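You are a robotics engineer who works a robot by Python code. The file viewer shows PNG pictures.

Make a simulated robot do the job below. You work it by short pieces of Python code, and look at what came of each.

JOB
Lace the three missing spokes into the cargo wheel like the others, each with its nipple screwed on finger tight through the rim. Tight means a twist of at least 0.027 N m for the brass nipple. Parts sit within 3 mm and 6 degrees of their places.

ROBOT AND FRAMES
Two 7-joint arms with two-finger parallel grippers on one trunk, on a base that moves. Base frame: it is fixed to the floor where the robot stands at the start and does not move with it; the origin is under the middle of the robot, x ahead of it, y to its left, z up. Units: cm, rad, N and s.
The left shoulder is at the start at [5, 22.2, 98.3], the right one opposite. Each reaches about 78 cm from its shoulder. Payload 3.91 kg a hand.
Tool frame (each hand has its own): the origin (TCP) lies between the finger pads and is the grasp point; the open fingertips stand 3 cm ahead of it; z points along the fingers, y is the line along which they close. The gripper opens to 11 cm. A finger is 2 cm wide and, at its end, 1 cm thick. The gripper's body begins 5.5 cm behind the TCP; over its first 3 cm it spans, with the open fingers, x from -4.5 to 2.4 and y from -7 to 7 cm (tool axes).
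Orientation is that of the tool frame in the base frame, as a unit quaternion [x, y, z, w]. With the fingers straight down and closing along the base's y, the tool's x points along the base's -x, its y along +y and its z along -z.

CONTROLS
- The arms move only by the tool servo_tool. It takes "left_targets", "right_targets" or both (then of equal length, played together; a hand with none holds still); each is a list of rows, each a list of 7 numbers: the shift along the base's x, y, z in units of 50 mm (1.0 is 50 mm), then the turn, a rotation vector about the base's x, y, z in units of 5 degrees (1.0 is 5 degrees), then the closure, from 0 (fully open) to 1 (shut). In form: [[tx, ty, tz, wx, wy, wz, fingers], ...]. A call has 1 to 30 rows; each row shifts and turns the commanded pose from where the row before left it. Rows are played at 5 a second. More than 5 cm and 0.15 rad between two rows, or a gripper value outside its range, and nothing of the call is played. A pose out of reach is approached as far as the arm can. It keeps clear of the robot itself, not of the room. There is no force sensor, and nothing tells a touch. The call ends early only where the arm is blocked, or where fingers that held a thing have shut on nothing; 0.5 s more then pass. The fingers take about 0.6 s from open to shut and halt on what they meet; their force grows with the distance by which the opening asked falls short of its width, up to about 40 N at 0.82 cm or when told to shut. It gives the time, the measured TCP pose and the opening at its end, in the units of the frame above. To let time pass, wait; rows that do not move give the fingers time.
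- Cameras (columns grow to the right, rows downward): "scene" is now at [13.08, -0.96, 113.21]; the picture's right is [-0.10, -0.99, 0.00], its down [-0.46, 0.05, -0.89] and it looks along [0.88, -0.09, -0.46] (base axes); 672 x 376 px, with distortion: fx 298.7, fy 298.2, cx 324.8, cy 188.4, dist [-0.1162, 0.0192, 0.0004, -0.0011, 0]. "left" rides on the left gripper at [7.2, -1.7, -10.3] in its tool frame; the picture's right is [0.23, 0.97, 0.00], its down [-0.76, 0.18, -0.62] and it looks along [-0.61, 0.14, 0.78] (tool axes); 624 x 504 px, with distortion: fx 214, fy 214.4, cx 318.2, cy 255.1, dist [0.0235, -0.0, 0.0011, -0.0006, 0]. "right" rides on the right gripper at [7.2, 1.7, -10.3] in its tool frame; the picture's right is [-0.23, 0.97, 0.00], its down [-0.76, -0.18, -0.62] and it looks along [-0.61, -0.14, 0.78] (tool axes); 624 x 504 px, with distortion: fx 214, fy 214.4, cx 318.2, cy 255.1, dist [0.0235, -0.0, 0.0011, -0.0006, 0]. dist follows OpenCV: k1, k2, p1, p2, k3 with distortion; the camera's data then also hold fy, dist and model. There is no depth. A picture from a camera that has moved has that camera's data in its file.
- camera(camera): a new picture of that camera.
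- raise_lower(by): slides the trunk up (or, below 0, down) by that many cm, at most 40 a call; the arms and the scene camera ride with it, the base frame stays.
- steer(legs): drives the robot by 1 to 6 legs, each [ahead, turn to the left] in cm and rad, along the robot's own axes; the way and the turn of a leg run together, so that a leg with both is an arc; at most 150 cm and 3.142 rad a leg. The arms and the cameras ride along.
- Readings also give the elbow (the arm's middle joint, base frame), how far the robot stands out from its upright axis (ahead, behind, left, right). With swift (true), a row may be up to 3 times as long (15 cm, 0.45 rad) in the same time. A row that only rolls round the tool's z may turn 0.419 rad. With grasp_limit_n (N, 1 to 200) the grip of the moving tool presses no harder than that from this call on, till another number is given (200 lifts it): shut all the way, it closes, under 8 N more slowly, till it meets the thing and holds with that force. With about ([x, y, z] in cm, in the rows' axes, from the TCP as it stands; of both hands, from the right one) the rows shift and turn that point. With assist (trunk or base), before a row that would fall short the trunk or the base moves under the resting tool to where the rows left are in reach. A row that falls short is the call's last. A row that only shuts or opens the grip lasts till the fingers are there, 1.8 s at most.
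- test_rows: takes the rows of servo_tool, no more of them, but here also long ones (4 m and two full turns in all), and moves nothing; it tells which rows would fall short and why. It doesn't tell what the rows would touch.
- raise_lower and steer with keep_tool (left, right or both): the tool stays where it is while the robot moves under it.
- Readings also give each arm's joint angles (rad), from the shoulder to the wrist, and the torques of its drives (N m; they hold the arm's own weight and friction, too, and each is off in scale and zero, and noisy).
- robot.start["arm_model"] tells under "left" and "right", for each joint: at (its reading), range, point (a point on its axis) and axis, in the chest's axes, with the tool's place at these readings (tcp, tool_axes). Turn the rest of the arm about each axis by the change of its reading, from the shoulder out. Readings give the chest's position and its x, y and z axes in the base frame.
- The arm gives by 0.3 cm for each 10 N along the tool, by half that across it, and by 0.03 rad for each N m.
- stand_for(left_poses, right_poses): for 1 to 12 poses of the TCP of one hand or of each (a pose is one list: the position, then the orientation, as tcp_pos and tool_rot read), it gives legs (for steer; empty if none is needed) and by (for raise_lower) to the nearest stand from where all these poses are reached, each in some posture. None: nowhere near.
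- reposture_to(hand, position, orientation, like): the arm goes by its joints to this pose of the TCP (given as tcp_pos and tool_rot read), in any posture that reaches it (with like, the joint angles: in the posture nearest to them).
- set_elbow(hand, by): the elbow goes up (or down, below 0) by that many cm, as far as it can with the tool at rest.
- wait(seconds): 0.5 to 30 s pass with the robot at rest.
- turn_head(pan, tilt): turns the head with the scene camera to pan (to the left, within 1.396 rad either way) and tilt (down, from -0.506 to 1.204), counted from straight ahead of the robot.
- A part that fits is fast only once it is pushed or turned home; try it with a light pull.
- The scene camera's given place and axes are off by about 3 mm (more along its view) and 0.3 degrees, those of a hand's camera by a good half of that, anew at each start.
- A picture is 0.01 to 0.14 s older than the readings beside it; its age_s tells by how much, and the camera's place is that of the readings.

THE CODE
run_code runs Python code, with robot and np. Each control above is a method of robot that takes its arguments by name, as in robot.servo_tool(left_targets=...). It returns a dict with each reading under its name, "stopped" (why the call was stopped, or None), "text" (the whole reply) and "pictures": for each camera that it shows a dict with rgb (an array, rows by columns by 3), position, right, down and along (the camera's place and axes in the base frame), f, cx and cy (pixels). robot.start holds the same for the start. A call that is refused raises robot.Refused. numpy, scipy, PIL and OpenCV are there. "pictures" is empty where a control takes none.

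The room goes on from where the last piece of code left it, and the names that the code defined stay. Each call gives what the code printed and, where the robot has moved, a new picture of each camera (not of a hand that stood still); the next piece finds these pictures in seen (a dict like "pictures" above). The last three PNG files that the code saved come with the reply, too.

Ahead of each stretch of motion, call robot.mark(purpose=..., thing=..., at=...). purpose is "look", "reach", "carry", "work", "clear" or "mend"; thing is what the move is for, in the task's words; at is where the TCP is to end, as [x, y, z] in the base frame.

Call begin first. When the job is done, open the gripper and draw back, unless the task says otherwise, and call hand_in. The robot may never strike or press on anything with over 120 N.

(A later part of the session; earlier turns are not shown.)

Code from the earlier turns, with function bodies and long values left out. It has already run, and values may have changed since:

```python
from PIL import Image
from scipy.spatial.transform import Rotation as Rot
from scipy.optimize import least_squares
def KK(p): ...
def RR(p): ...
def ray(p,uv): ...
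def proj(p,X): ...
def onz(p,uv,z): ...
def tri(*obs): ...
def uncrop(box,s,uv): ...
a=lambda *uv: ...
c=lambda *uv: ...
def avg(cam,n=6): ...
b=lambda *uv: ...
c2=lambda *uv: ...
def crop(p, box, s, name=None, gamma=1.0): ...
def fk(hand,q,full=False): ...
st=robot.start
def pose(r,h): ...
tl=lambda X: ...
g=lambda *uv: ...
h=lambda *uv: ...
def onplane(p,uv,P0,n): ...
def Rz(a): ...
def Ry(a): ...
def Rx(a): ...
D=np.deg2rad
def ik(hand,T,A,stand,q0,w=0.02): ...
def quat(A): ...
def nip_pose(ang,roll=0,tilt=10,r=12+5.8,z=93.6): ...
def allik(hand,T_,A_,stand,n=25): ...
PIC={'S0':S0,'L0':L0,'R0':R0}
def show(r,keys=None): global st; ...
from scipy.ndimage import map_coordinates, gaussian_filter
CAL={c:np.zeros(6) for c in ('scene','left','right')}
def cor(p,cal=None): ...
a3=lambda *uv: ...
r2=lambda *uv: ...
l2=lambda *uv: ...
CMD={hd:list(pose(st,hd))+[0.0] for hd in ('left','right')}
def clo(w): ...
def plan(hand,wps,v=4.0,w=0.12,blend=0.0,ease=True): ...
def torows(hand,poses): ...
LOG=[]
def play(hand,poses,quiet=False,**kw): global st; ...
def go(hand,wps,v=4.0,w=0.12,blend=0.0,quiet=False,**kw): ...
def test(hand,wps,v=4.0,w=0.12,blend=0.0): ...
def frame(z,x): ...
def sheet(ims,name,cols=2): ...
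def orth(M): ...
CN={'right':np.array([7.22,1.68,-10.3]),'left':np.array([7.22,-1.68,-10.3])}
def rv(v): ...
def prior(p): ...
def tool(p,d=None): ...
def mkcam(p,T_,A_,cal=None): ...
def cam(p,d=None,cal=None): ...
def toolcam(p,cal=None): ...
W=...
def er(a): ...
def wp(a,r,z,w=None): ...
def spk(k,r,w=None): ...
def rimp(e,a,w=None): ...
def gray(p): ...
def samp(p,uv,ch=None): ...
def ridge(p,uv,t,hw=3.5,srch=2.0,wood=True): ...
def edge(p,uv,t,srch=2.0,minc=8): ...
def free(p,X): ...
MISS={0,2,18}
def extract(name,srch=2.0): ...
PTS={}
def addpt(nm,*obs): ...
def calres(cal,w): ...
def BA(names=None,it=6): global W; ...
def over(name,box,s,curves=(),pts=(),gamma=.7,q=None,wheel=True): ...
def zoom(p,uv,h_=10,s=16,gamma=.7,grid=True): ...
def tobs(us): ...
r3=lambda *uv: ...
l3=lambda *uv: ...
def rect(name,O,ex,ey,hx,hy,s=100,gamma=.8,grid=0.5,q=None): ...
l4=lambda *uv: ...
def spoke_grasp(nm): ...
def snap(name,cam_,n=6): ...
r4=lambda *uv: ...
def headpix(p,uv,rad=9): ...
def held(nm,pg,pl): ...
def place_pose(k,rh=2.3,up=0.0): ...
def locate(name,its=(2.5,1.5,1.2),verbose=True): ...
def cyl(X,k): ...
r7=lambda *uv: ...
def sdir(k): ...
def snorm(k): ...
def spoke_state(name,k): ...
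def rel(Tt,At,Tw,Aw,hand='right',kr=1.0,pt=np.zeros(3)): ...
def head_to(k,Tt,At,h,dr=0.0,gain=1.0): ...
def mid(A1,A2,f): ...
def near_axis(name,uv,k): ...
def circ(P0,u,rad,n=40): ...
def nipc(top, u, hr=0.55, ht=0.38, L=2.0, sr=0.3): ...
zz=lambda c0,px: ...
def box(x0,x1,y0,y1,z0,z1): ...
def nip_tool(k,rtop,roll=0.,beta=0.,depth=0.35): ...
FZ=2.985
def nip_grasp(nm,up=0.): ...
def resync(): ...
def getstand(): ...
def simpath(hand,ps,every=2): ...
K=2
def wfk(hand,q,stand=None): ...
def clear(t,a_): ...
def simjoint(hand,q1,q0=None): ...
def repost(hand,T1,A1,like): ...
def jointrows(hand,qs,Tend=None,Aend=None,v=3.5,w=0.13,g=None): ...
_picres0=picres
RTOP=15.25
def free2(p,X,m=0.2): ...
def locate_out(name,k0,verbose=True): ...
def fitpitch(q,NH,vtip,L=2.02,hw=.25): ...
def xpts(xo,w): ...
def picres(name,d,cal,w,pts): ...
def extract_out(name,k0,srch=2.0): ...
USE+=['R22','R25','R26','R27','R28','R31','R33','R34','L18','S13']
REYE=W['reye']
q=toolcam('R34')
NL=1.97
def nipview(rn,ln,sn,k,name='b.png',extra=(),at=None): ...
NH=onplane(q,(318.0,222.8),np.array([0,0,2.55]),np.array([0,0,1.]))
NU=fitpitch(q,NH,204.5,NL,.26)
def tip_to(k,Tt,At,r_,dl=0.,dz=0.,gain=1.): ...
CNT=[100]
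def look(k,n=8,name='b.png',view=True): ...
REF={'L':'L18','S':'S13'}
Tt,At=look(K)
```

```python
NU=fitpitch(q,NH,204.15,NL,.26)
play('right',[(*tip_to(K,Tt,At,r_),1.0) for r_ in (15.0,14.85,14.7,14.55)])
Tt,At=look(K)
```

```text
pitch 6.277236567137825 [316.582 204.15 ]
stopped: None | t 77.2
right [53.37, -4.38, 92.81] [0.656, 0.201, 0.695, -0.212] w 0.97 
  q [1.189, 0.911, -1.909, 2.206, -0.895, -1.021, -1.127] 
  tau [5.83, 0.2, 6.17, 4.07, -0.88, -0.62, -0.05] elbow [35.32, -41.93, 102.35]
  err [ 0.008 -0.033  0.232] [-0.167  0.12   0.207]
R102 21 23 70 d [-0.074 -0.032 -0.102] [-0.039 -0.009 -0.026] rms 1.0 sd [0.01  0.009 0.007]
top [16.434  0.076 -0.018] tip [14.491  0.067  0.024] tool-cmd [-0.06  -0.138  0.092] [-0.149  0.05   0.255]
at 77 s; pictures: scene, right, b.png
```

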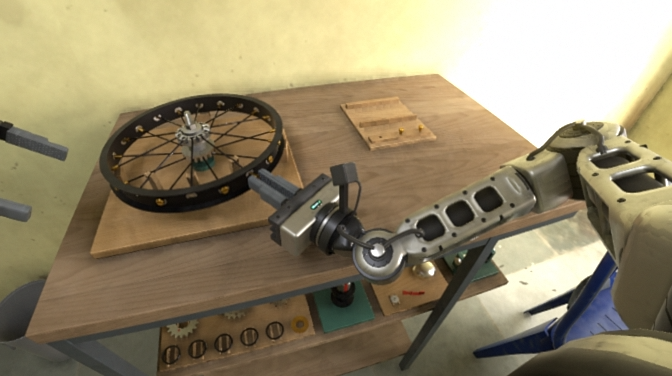

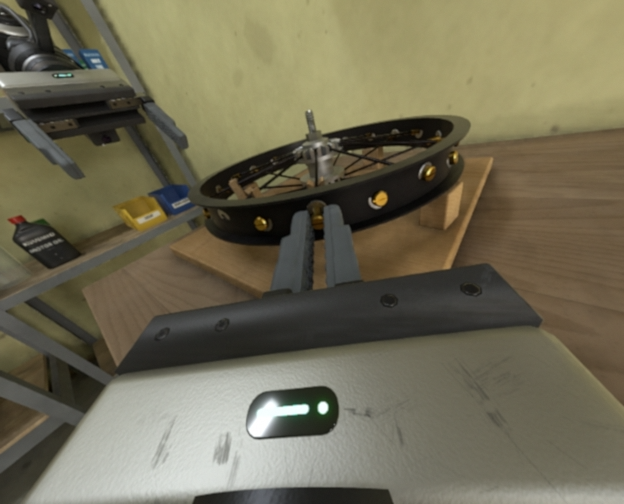

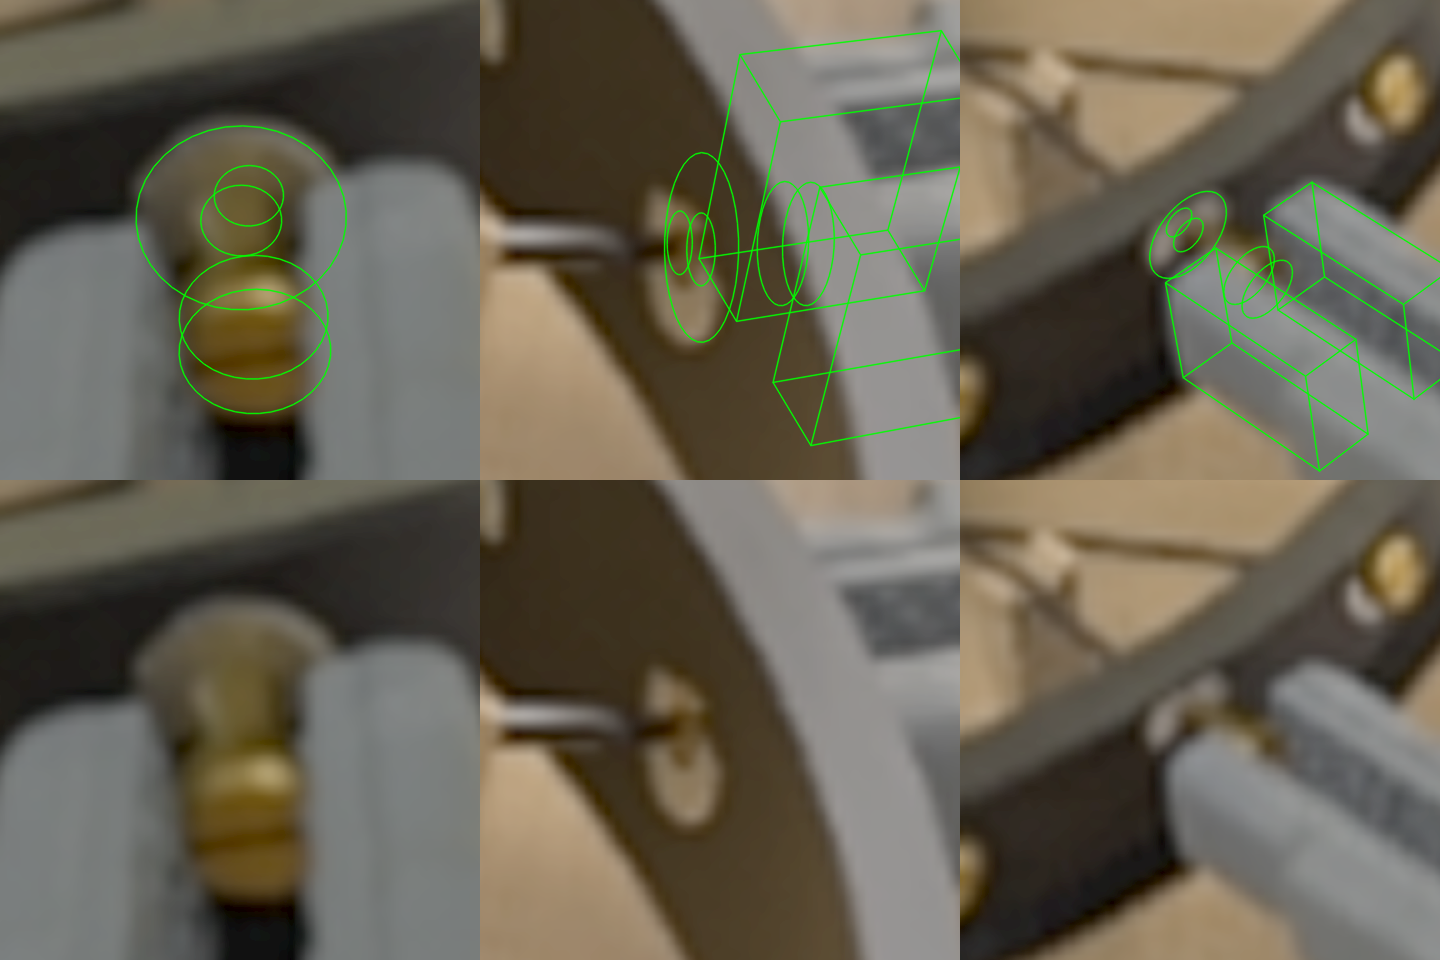

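```python
play('right',[(*tip_to(K,Tt,At,r_,0.02,0.02),1.0) for r_ in (14.4,14.3,14.2)])
Tt,At=look(K)
def inside(names,k,name='a.png',r0=13.6,hx=2.2):
    ims=[]
    for n in names:
        v_=spk(k,14.0)-cam(n)['position']; e=np.cross(sdir(k),v_); e/=np.linalg.norm(e); e*=np.sign(e[2])
        ims.append(rect(n,spk(k,r0),sdir(k),e,hx,.9,130,grid=.5,gamma=.6))
    sheet(ims,name,2)
inside(['L101','L102','L103'],K,r0=13.5)
```

```text
stopped: None | t 78.0
right [53.42, -4.22, 92.68] [0.655, 0.202, 0.696, -0.213] w 0.97 
  q [1.189, 0.902, -1.908, 2.201, -0.894, -1.021, -1.127] 
  tau [5.49, 0.03, 6.14, 4.23, -0.88, -0.57, -0.1] elbow [35.54, -41.76, 102.53]
  err [-0.157 -0.074  0.062] [-0.124 -0.036  0.36 ]
R103 21 24 70 d [ 0.01  -0.025 -0.025] [ 0.022  0.006 -0.041] rms 1.04 sd [0.01  0.009 0.007]
top [16.238 -0.014 -0.08 ] tip [14.296 -0.026 -0.037] tool-cmd [-0.161 -0.158  0.019] [-0.139  0.023  0.341]
at 78 s; pictures: scene, b.png, a.png
```

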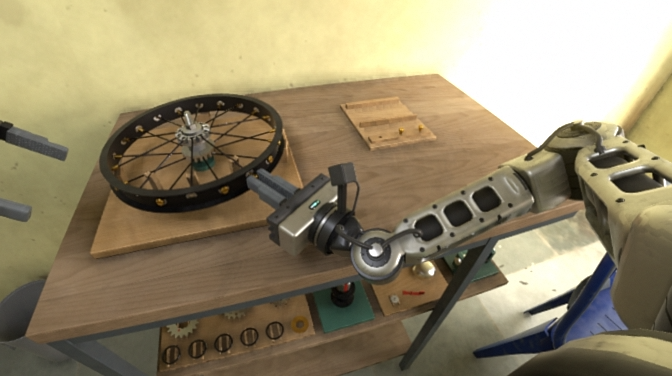

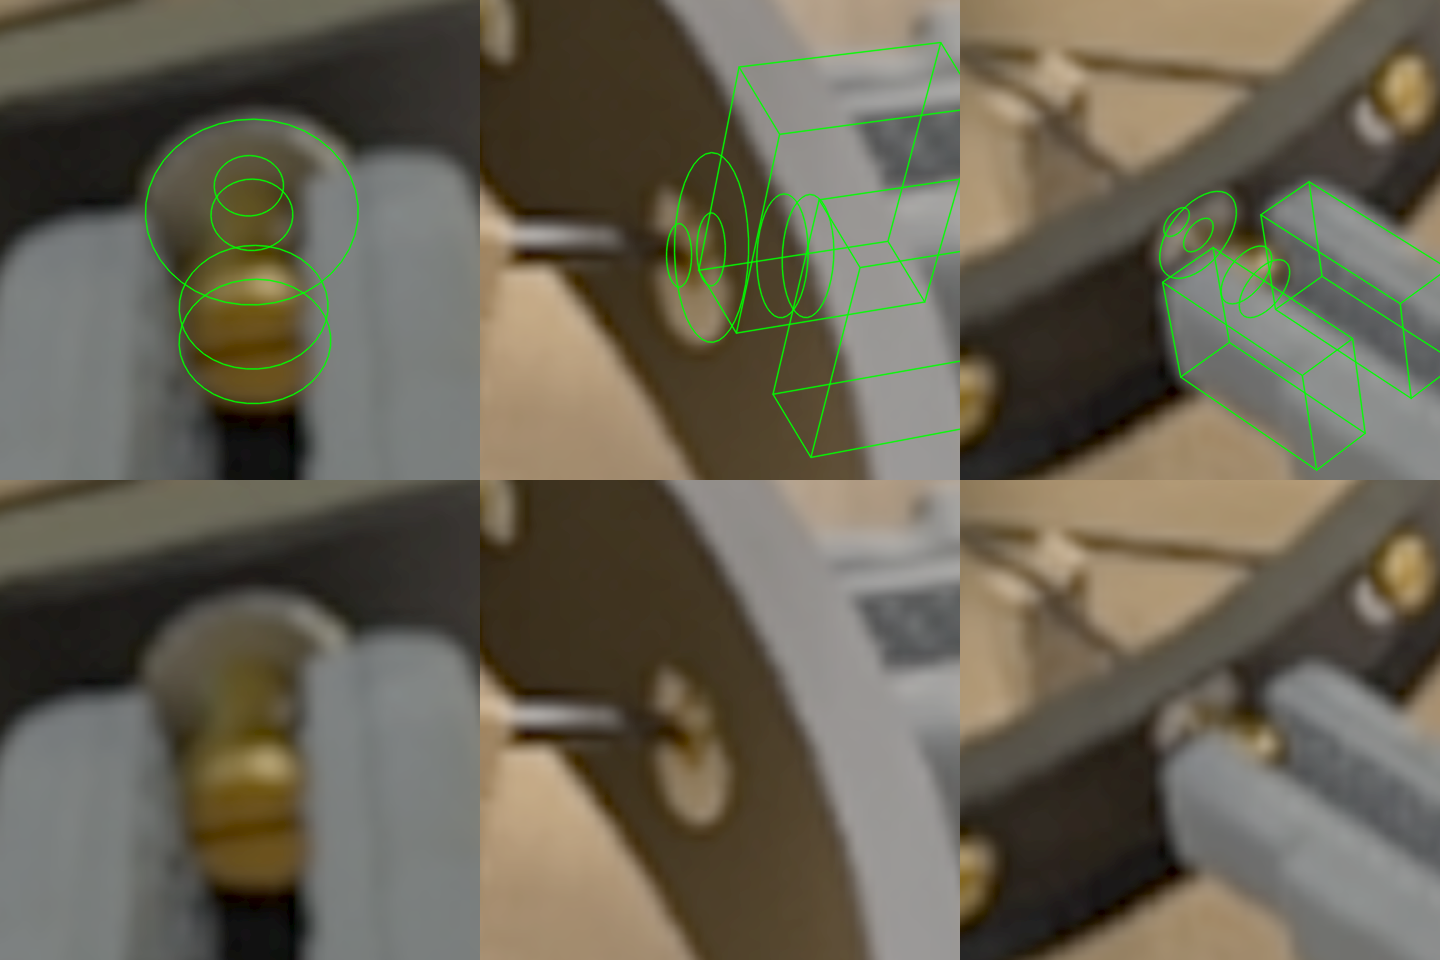

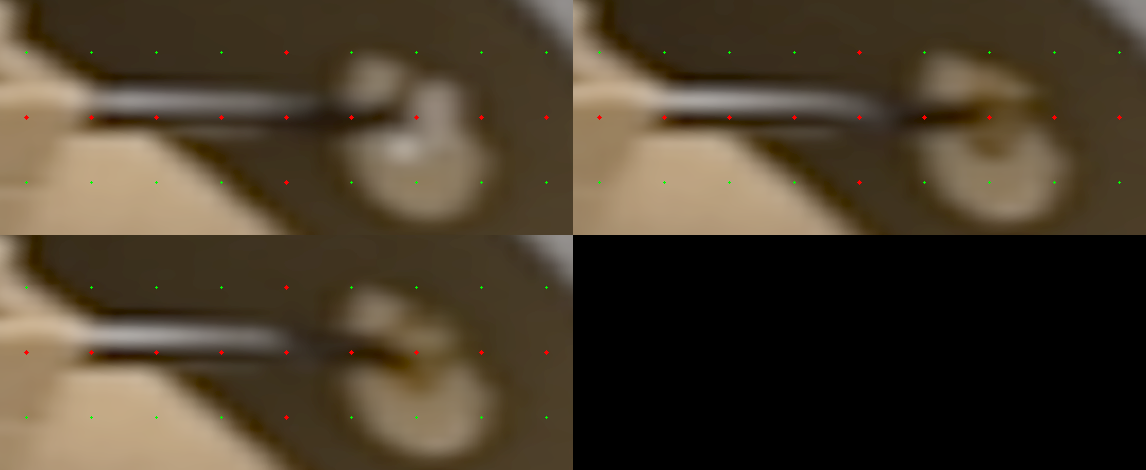

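```python
play('right',[(*tip_to(K,Tt,At,r_,0.0,0.03),1.0) for r_ in (14.28,14.2,14.12)])
Tt,At=look(K)
inside(['L101','L102','L103','L104'],K,r0=13.5)
```

```text
stopped: None | t 78.8
right [53.77, -4.11, 92.76] [0.656, 0.202, 0.695, -0.213] w 0.97 
  q [1.192, 0.901, -1.902, 2.197, -0.883, -1.016, -1.129] 
  tau [6.41, 0.47, 7.18, 4.79, -1.14, -0.75, -0.07] elbow [35.6, -41.35, 102.16]
  err [ 0.032 -0.04   0.05 ] [-0.171  0.119  0.362]
R104 22 22 61 d [-0.09  -0.009 -0.098] [-0.029  0.011 -0.011] rms 1.01 sd [0.01  0.009 0.008]
top [15.981  0.051  0.015] tip [14.038  0.04   0.054] tool-cmd [-0.073 -0.145  0.065] [-0.234  0.121  0.308]
at 79 s; pictures: scene, b.png, a.png
```

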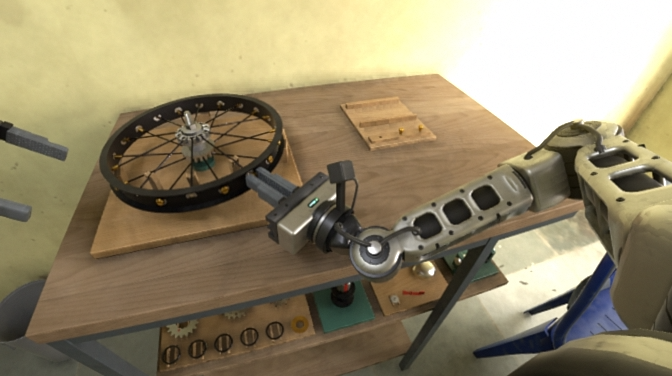

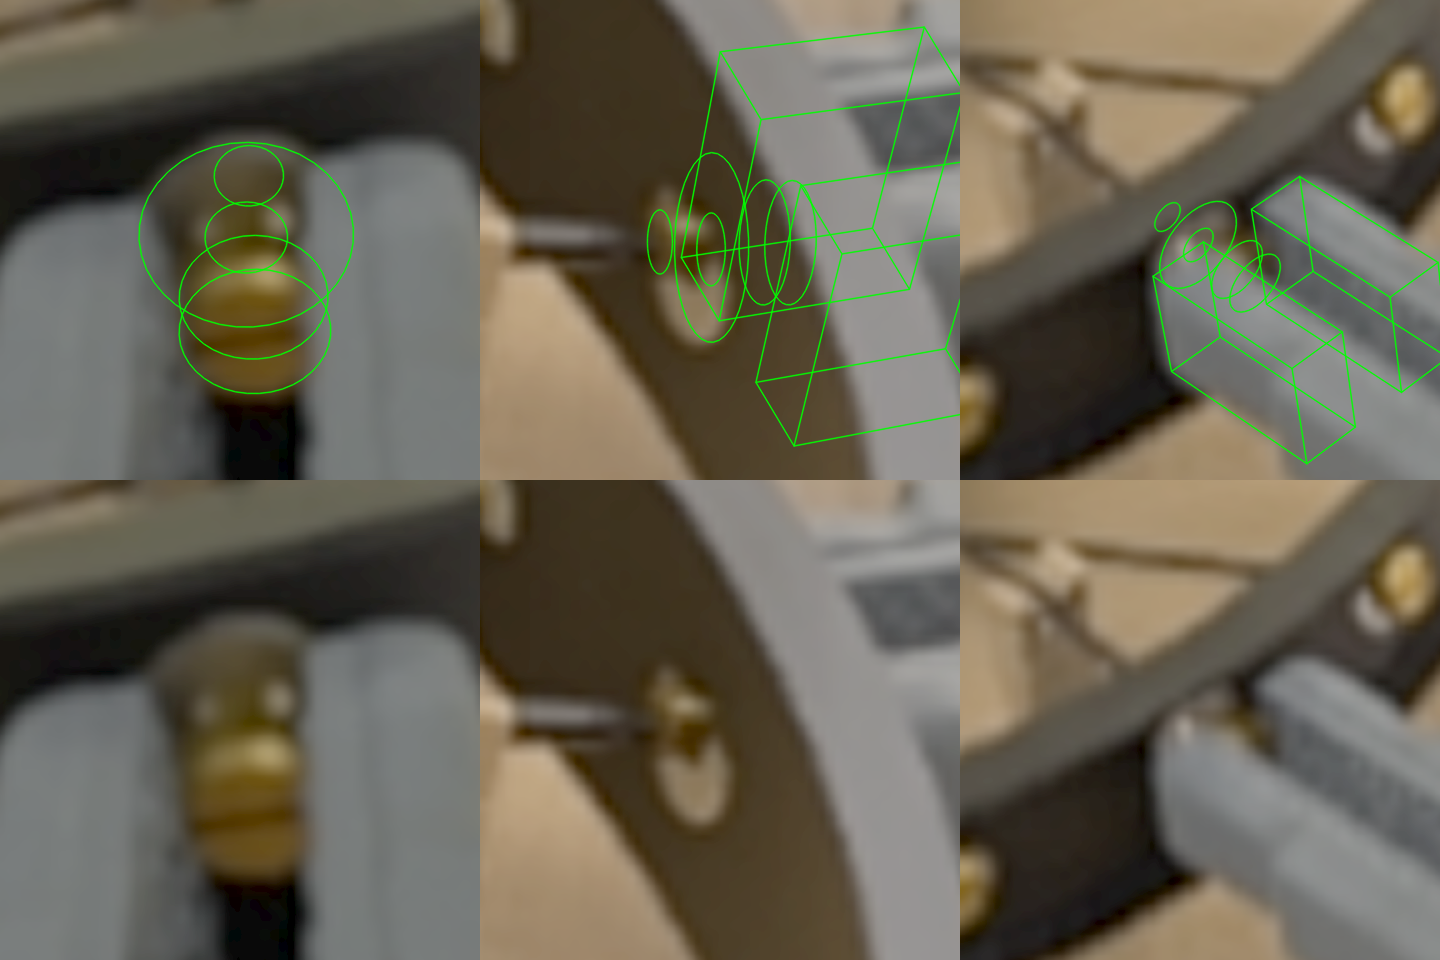

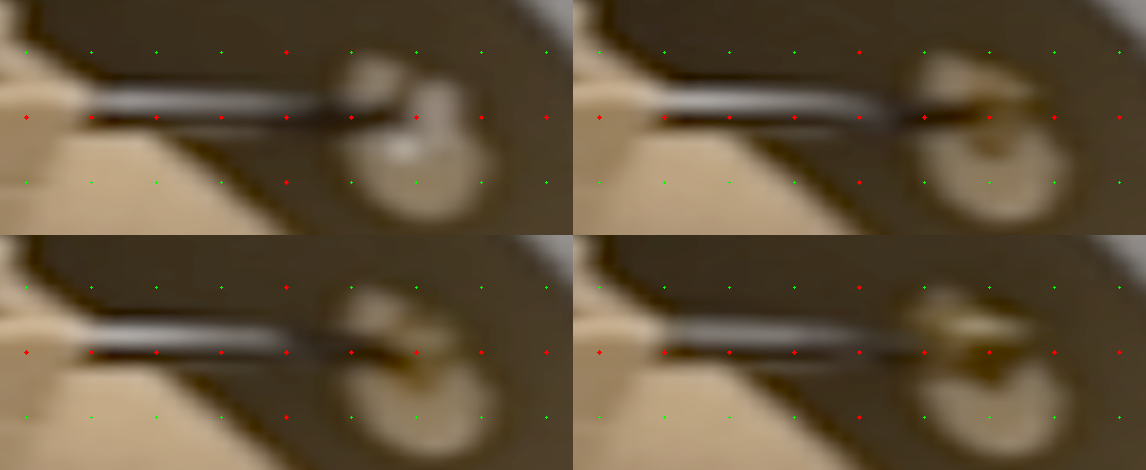

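```python
def force(tau,ref,hand='right',pt=np.array([0,0,3.])):
    q_=np.array(st[hand+'_joint angles']); f=lambda q:(lambda t,a_,p:t+a_@pt)(*wfk(hand,q))
    J=np.array([(f(q_+1e-4*np.eye(7)[i])-f(q_))/1e-4/100 for i in range(7)]); sg=np.array([.3,.3,.3,.35,.08,.08,.05])
    F=np.linalg.lstsq(J/sg[:,None],(np.array(tau)-ref)/sg,rcond=None)[0]; return CMD[hand][1].T@F
TREF=np.mean([LOG[i][6] for i in (-4,-3)],0); print(force(st['right_joint torques'],TREF))
play('right',[(*tip_to(K,Tt,At,r_,0.02,0.03),1.0) for r_ in (13.95,13.85,13.8)])
Tt,At=look(K); print('F on the part (tool x,y,z)',force(st['right_joint torques'],TREF))
inside(['L104','L105'],K,r0=13.5)
```

```text
[ 1.966  0.154 -0.951]
stopped: None | t 79.5
right [53.74, -3.97, 92.92] [0.656, 0.202, 0.695, -0.213] w 0.97 
  q [1.194, 0.894, -1.899, 2.19, -0.878, -1.014, -1.131] 
  tau [5.91, 0.18, 6.31, 3.89, -0.96, -0.67, -0.09] elbow [35.83, -41.5, 102.09]
  err [-0.185 -0.05   0.198] [-0.171  0.119  0.362]
R105 22 20 62 d [ 0.038  0.019 -0.052] [-0.022 -0.025  0.008] rms 0.89 sd [0.009 0.008 0.007]
top [15.764  0.011  0.033] tip [13.822 -0.002  0.075] tool-cmd [-0.1   -0.144  0.1  ] [-0.155  0.068  0.39 ]
F on the part (tool x,y,z) [ 0.482  0.208 -0.053]
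at 80 s; pictures: scene, b.png, a.png
```

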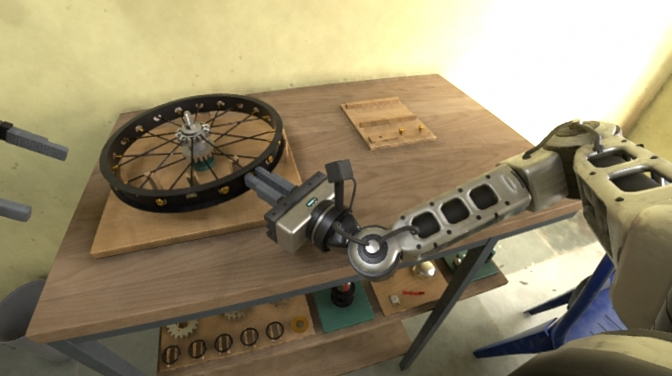

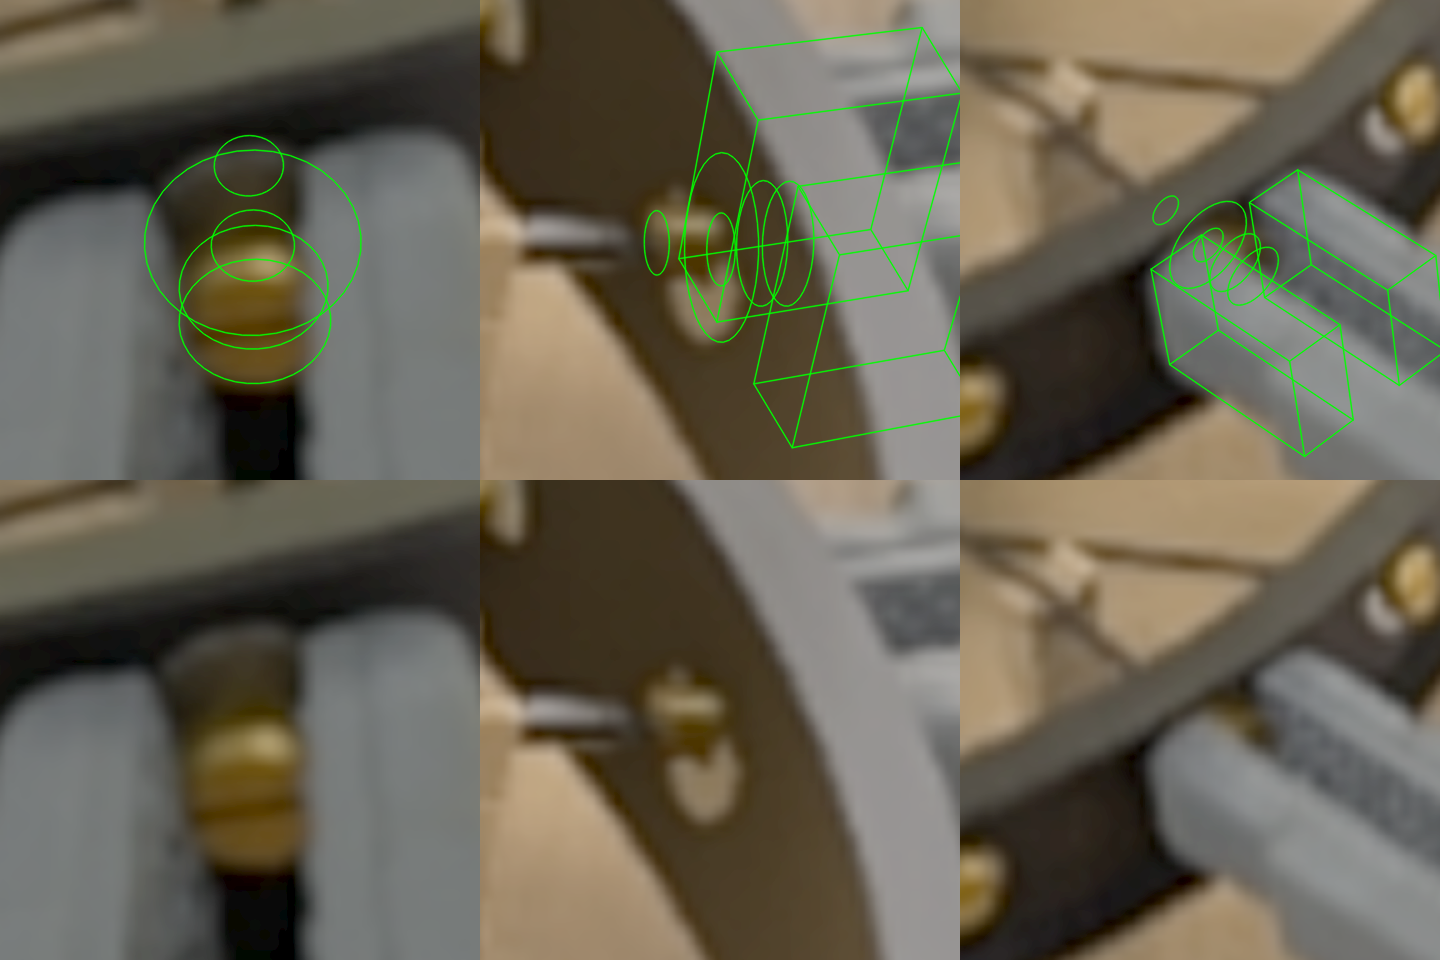

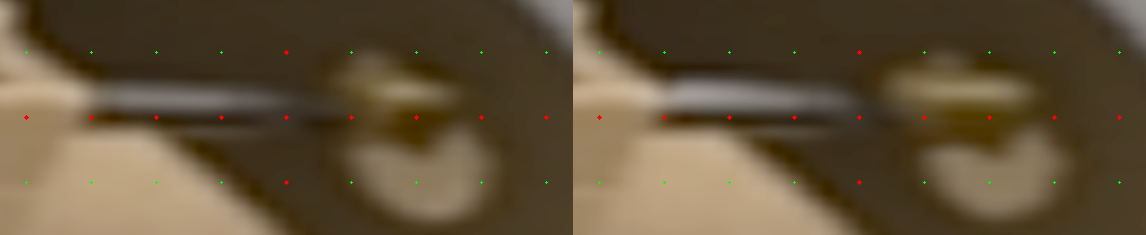

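```python
play('right',[(*tip_to(K,Tt,At,r_,0.0,0.04),1.0) for r_ in (13.73,13.64,13.56)])
Tt,At=look(K); print('F on the part (tool x,y,z)',force(st['right_joint torques'],TREF))
inside(['L105','L106'],K,r0=13.5)
```

```text
stopped: None | t 80.3
right [53.98, -3.72, 92.91] [0.656, 0.202, 0.696, -0.213] w 0.97 
  q [1.196, 0.888, -1.895, 2.183, -0.873, -1.014, -1.133] 
  tau [6.18, -0.01, 6.23, 4.31, -0.85, -0.49, -0.07] elbow [35.97, -41.12, 102.25]
  err [-0.164  0.056  0.184] [-0.148  0.043  0.337]
R106 25 21 63 d [-0.019 -0.052 -0.033] [-0.019 -0.002 -0.026] rms 1.03 sd [0.01  0.008 0.007]
top [15.522 -0.021  0.027] tip [13.579 -0.03   0.069] tool-cmd [-0.138 -0.121  0.126] [-0.174  0.052  0.265]
F on the part (tool x,y,z) [-0.015 -0.357  0.912]
at 80 s; pictures: scene, b.png, a.png
```

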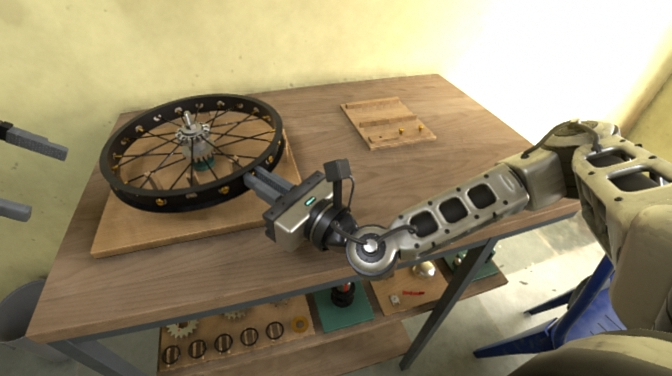

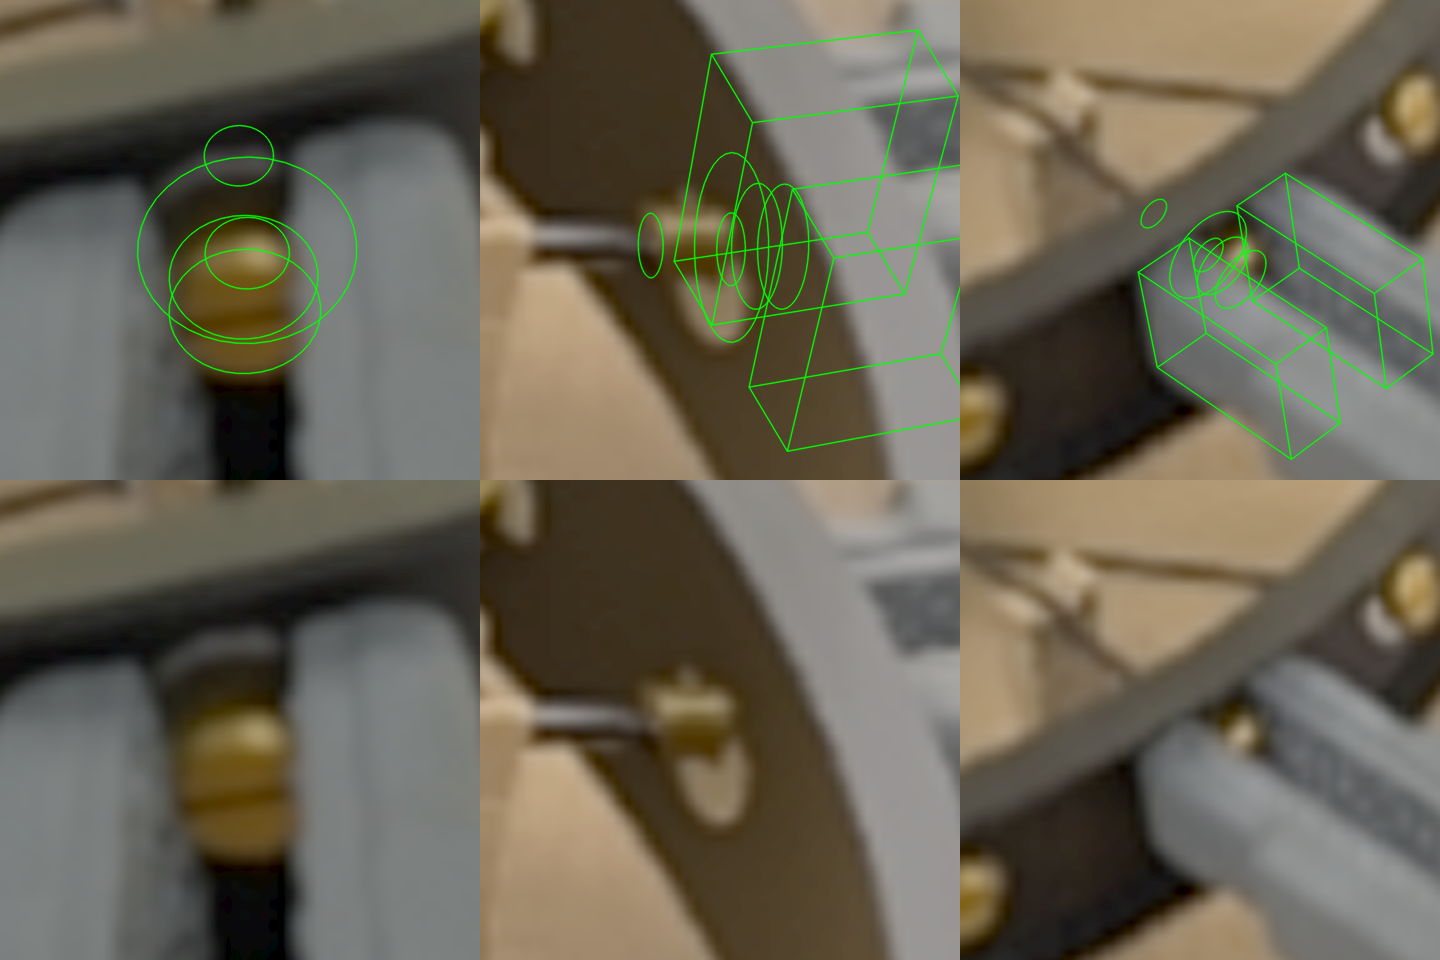

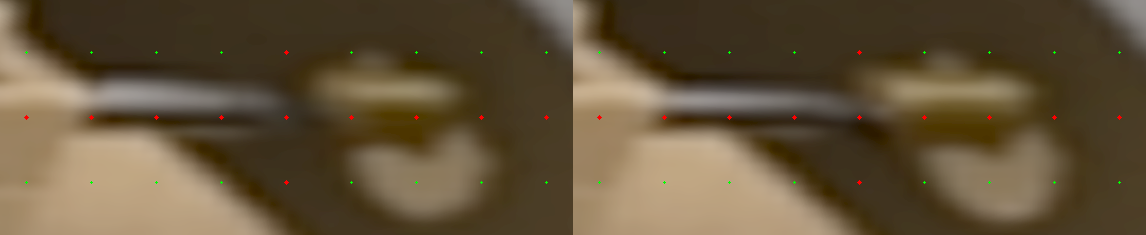

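```python
def adv(k,d,dl=0.,dz=0.,g=None):
    Tc,Ac,g0=CMD['right']; return (Tc-sdir(k)*d+dl*er(W['ph']+18*k+90)+[0,0,dz],Ac,g0 if g is None else g)
play('right',[adv(K,d_) for d_ in (0.08,0.17)])
Tt,At=look(K); print('F on the part (tool x,y,z)',force(st['right_joint torques'],TREF))
inside(['L106','L107'],K,r0=13.5)
```

```text
stopped: None | t 81.1
right [54.09, -3.75, 92.92] [0.655, 0.202, 0.696, -0.213] w 0.97 
  q [1.196, 0.885, -1.894, 2.178, -0.871, -1.011, -1.131] 
  tau [6.05, 0.18, 6.46, 3.79, -1.07, -0.48, 0.01] elbow [36.19, -41.31, 102.42]
  err [-0.194 -0.068  0.169] [-0.124 -0.036  0.36 ]
R107 22 20 64 d [ 0.008  0.03  -0.119] [-0.075  0.012 -0.015] rms 1.01 sd [0.009 0.008 0.007]
top [15.346  0.025 -0.006] tip [13.404  0.016  0.037] tool-cmd [-0.107 -0.154  0.092] [-0.148  0.034  0.254]
F on the part (tool x,y,z) [ 0.553 -0.431  0.672]
at 81 s; pictures: scene, b.png, a.png
```

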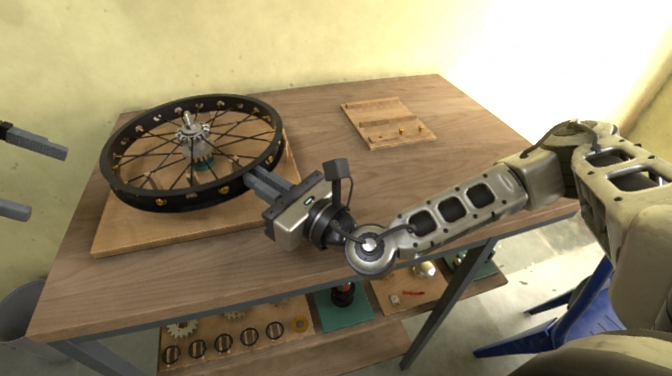

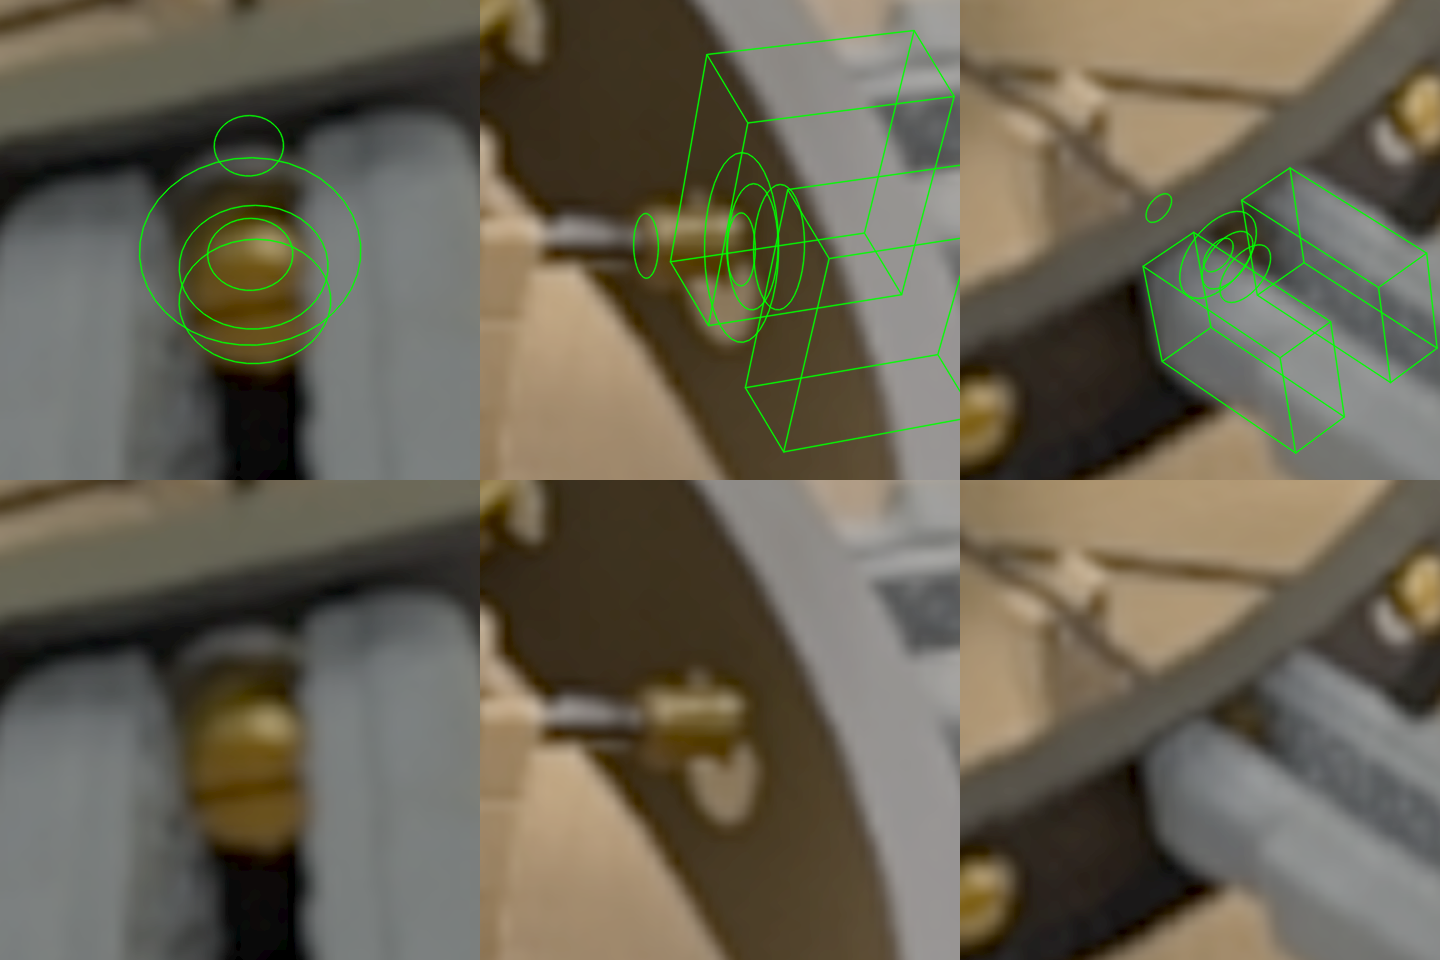

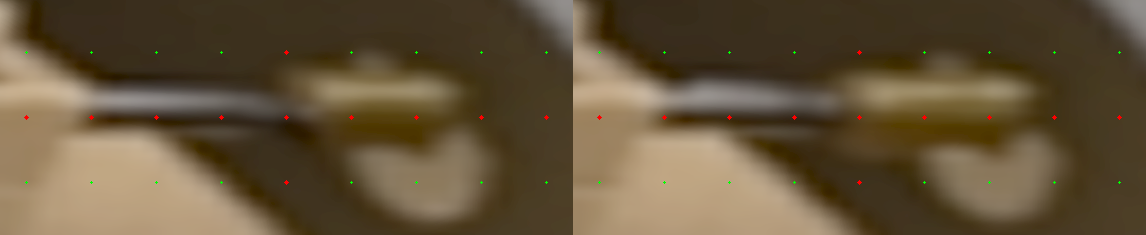

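```python
play('right',[adv(K,d_) for d_ in (0.06,0.12)])
Tt,At=look(K); print('F on the part (tool x,y,z)',force(st['right_joint torques'],TREF))
inside(['L107','L108'],K,r0=13.5)
```

```text
stopped: None | t 81.6
right [54.11, -3.75, 92.87] [0.655, 0.201, 0.697, -0.213] w 0.97 
  q [1.194, 0.883, -1.892, 2.175, -0.874, -1.009, -1.127] 
  tau [6.43, 0.26, 6.96, 3.81, -0.65, -0.36, -0.07] elbow [36.19, -41.31, 102.42]
  err [-0.272 -0.134  0.101] [-0.022 -0.087  0.261]
R108 21 19 63 d [ 0.072 -0.002 -0.07 ] [ 0.009  0.055 -0.019] rms 1.03 sd [0.009 0.008 0.007]
top [15.336  0.037 -0.051] tip [13.394  0.026 -0.006] tool-cmd [-0.188 -0.227  0.028] [-0.124 -0.035  0.306]
F on the part (tool x,y,z) [-0.92  -0.179  4.501]
at 82 s; pictures: scene, b.png, a.png
```

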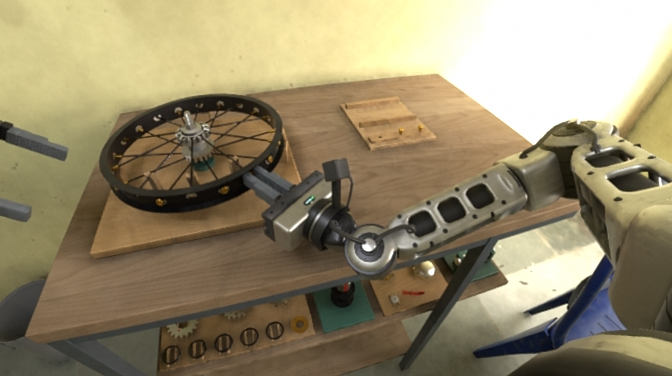

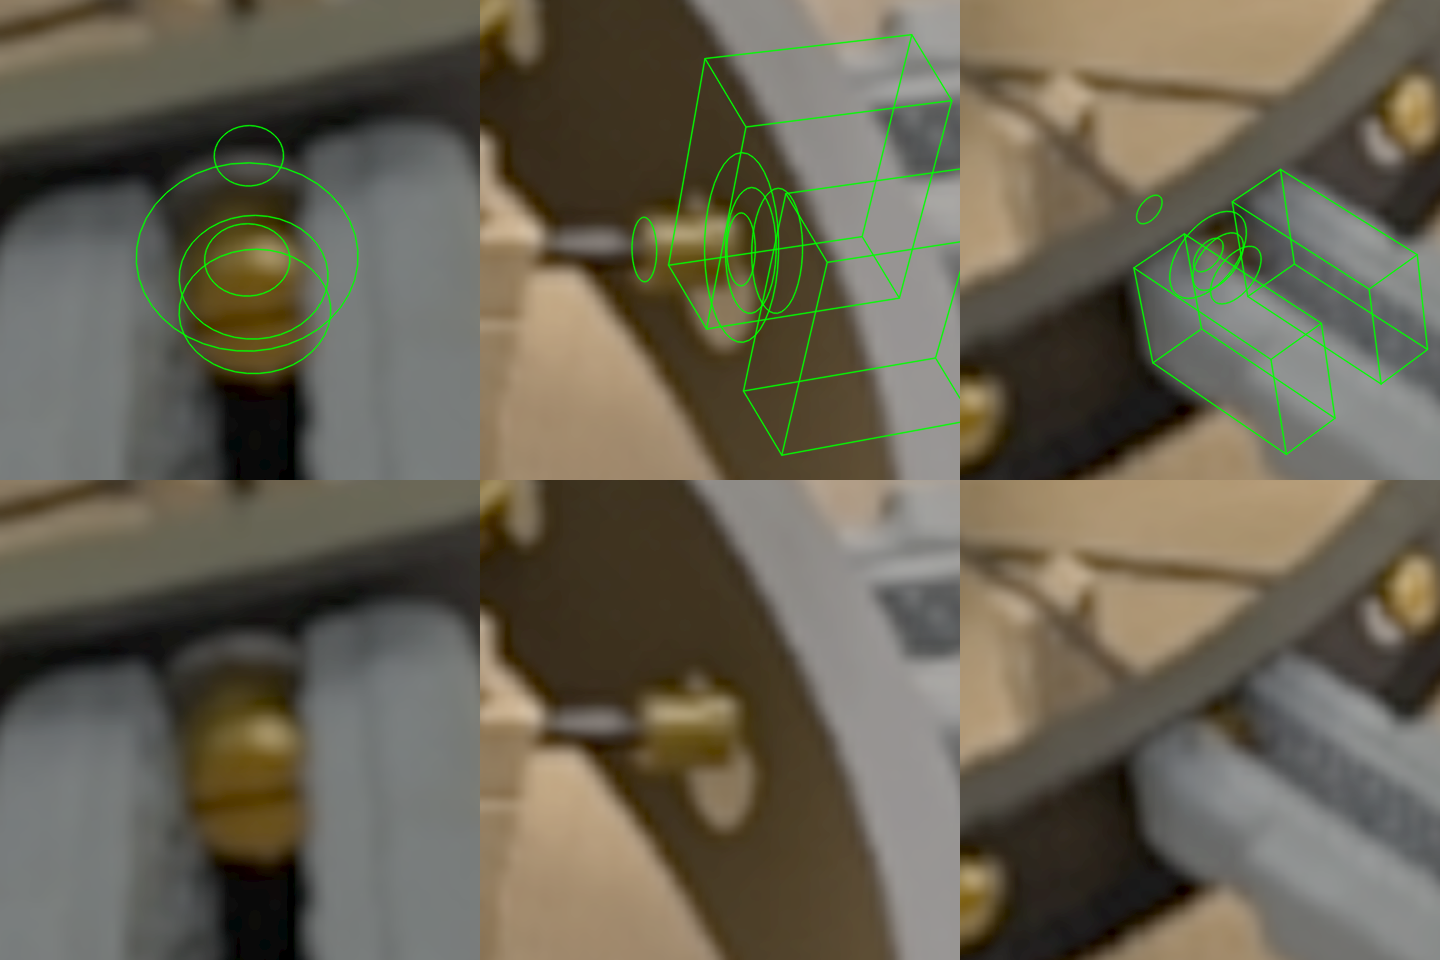

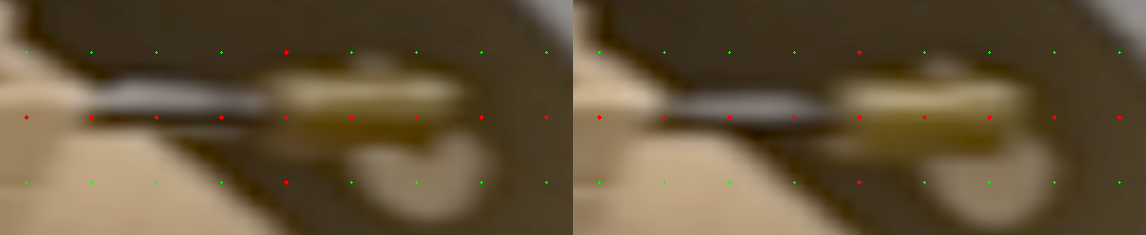

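```python
def look(k,n=8,name='b.png',view=True,scene=True):
    CNT[0]+=1; i=CNT[0]
    snap('R%d'%i,'right',n); snap('L%d'%i,'left',n); snap('S%d'%i,'scene',n if scene else 1)
    for c_ in 'LS':
        PIC[c_+str(i)]['prior']=tool(PIC[REF[c_]]); PIC[c_+str(i)]['d']=np.zeros(6)
    locate('L%d'%i,(1.5,1.2),False)
    out=locate_out('R%d'%i,k,verbose=view)
    if view: nipview('R%d'%i,'L%d'%i,'S%d'%i,k,name)
    return out
def headimg(name,k,r_=15.3,s=100,h_=.9,grid=0):
    """head's face as seen from outside: right = clockwise side"""
    return rect(name,spk(k,r_),er(W['ph']+18*k+90),snorm(k),h_,h_,s,gamma=.7,grid=grid)
def slot(name,k,r_=15.3):
    im=headimg(name,k,r_,40,.8).astype(float)[...,0]; best=[]
    t=np.linspace(-.33,.33,15)
    for a_ in np.arange(0,180,1.):
        e=np.array([np.cos(D(a_)),np.sin(D(a_))]); n=np.array([-e[1],e[0]]); sc=[]
        off=np.arange(-.3,.301,.025); G=32+40*(t[None,:,None]*e+off[:,None,None]*n)
        v=np.log(map_coordinates(im,[G[...,1],G[...,0]],order=1)+5)
        c_=np.minimum(v[:-12]-v[6:-6],v[12:]-v[6:-6]).mean(1); best.append((c_.max(),a_,off[6:-6][c_.argmax()]))
    b_=max(best); return round(b_[1]),round(b_[0],2),round(b_[2],2)    # clockwise angle
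BASEP=[CMD['right'][0].copy(),CMD['right'][1].copy()]
def rp(roll,d=0.,g=1.0,dl=0.,dz=0.):
    return (BASEP[0]-sdir(K)*d+dl*er(W['ph']+18*K+90)+[0,0,dz],BASEP[1]@Rz(D(roll)),g)
def wforce():
    F=CMD['right'][1]@force(st['right_joint torques'],TREF); return np.array([-F@sdir(K),F@er(W['ph']+18*K+90),F[2]]).round(1)
def status(view=False,n=6):
    Tt,At=look(K,n,view=view,scene=view); i=CNT[0]; ft=Tt+At[:,2]*FZ
    print(i,'tips',cyl(ft,K),'roll %.1f'%np.rad2deg(Rot.from_matrix(BASEP[1].T@At).as_rotvec()[2]),'w',st['right_grip_width'],'F(in,lat,up)',wforce(),'t7',st['right_joint torques'][6],'slot',slot('R%d'%i,K))
    return Tt,At
print(slot('R107',K),slot('R108',K))
play('right',[rp(10),rp(20)],quiet=True)
status(True)
inside(['L108','L109'],K,r0=13.5)
```

```text
(3, np.float64(0.2), np.float64(0.1)) (4, np.float64(0.2), np.float64(0.13))
R109 17 18 55 d [-0.026 -0.018 -0.091] [-0.116 -0.026 -0.048] rms 1.05 sd [0.009 0.009 0.008]
top [15.296 -0.026 -0.069] tip [13.355  0.037 -0.03 ] tool-cmd [-0.205 -0.13   0.011] [-0.068 -0.259  0.272]
109 tips [14.858 -0.056 -0.175] roll 19.8 w 0.97 F(in,lat,up) [ 3.2  0.8 -0. ] t7 0.01 slot (23, np.float64(0.2), np.float64(0.13))
at 83 s; pictures: scene, right, b.png, a.png
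```

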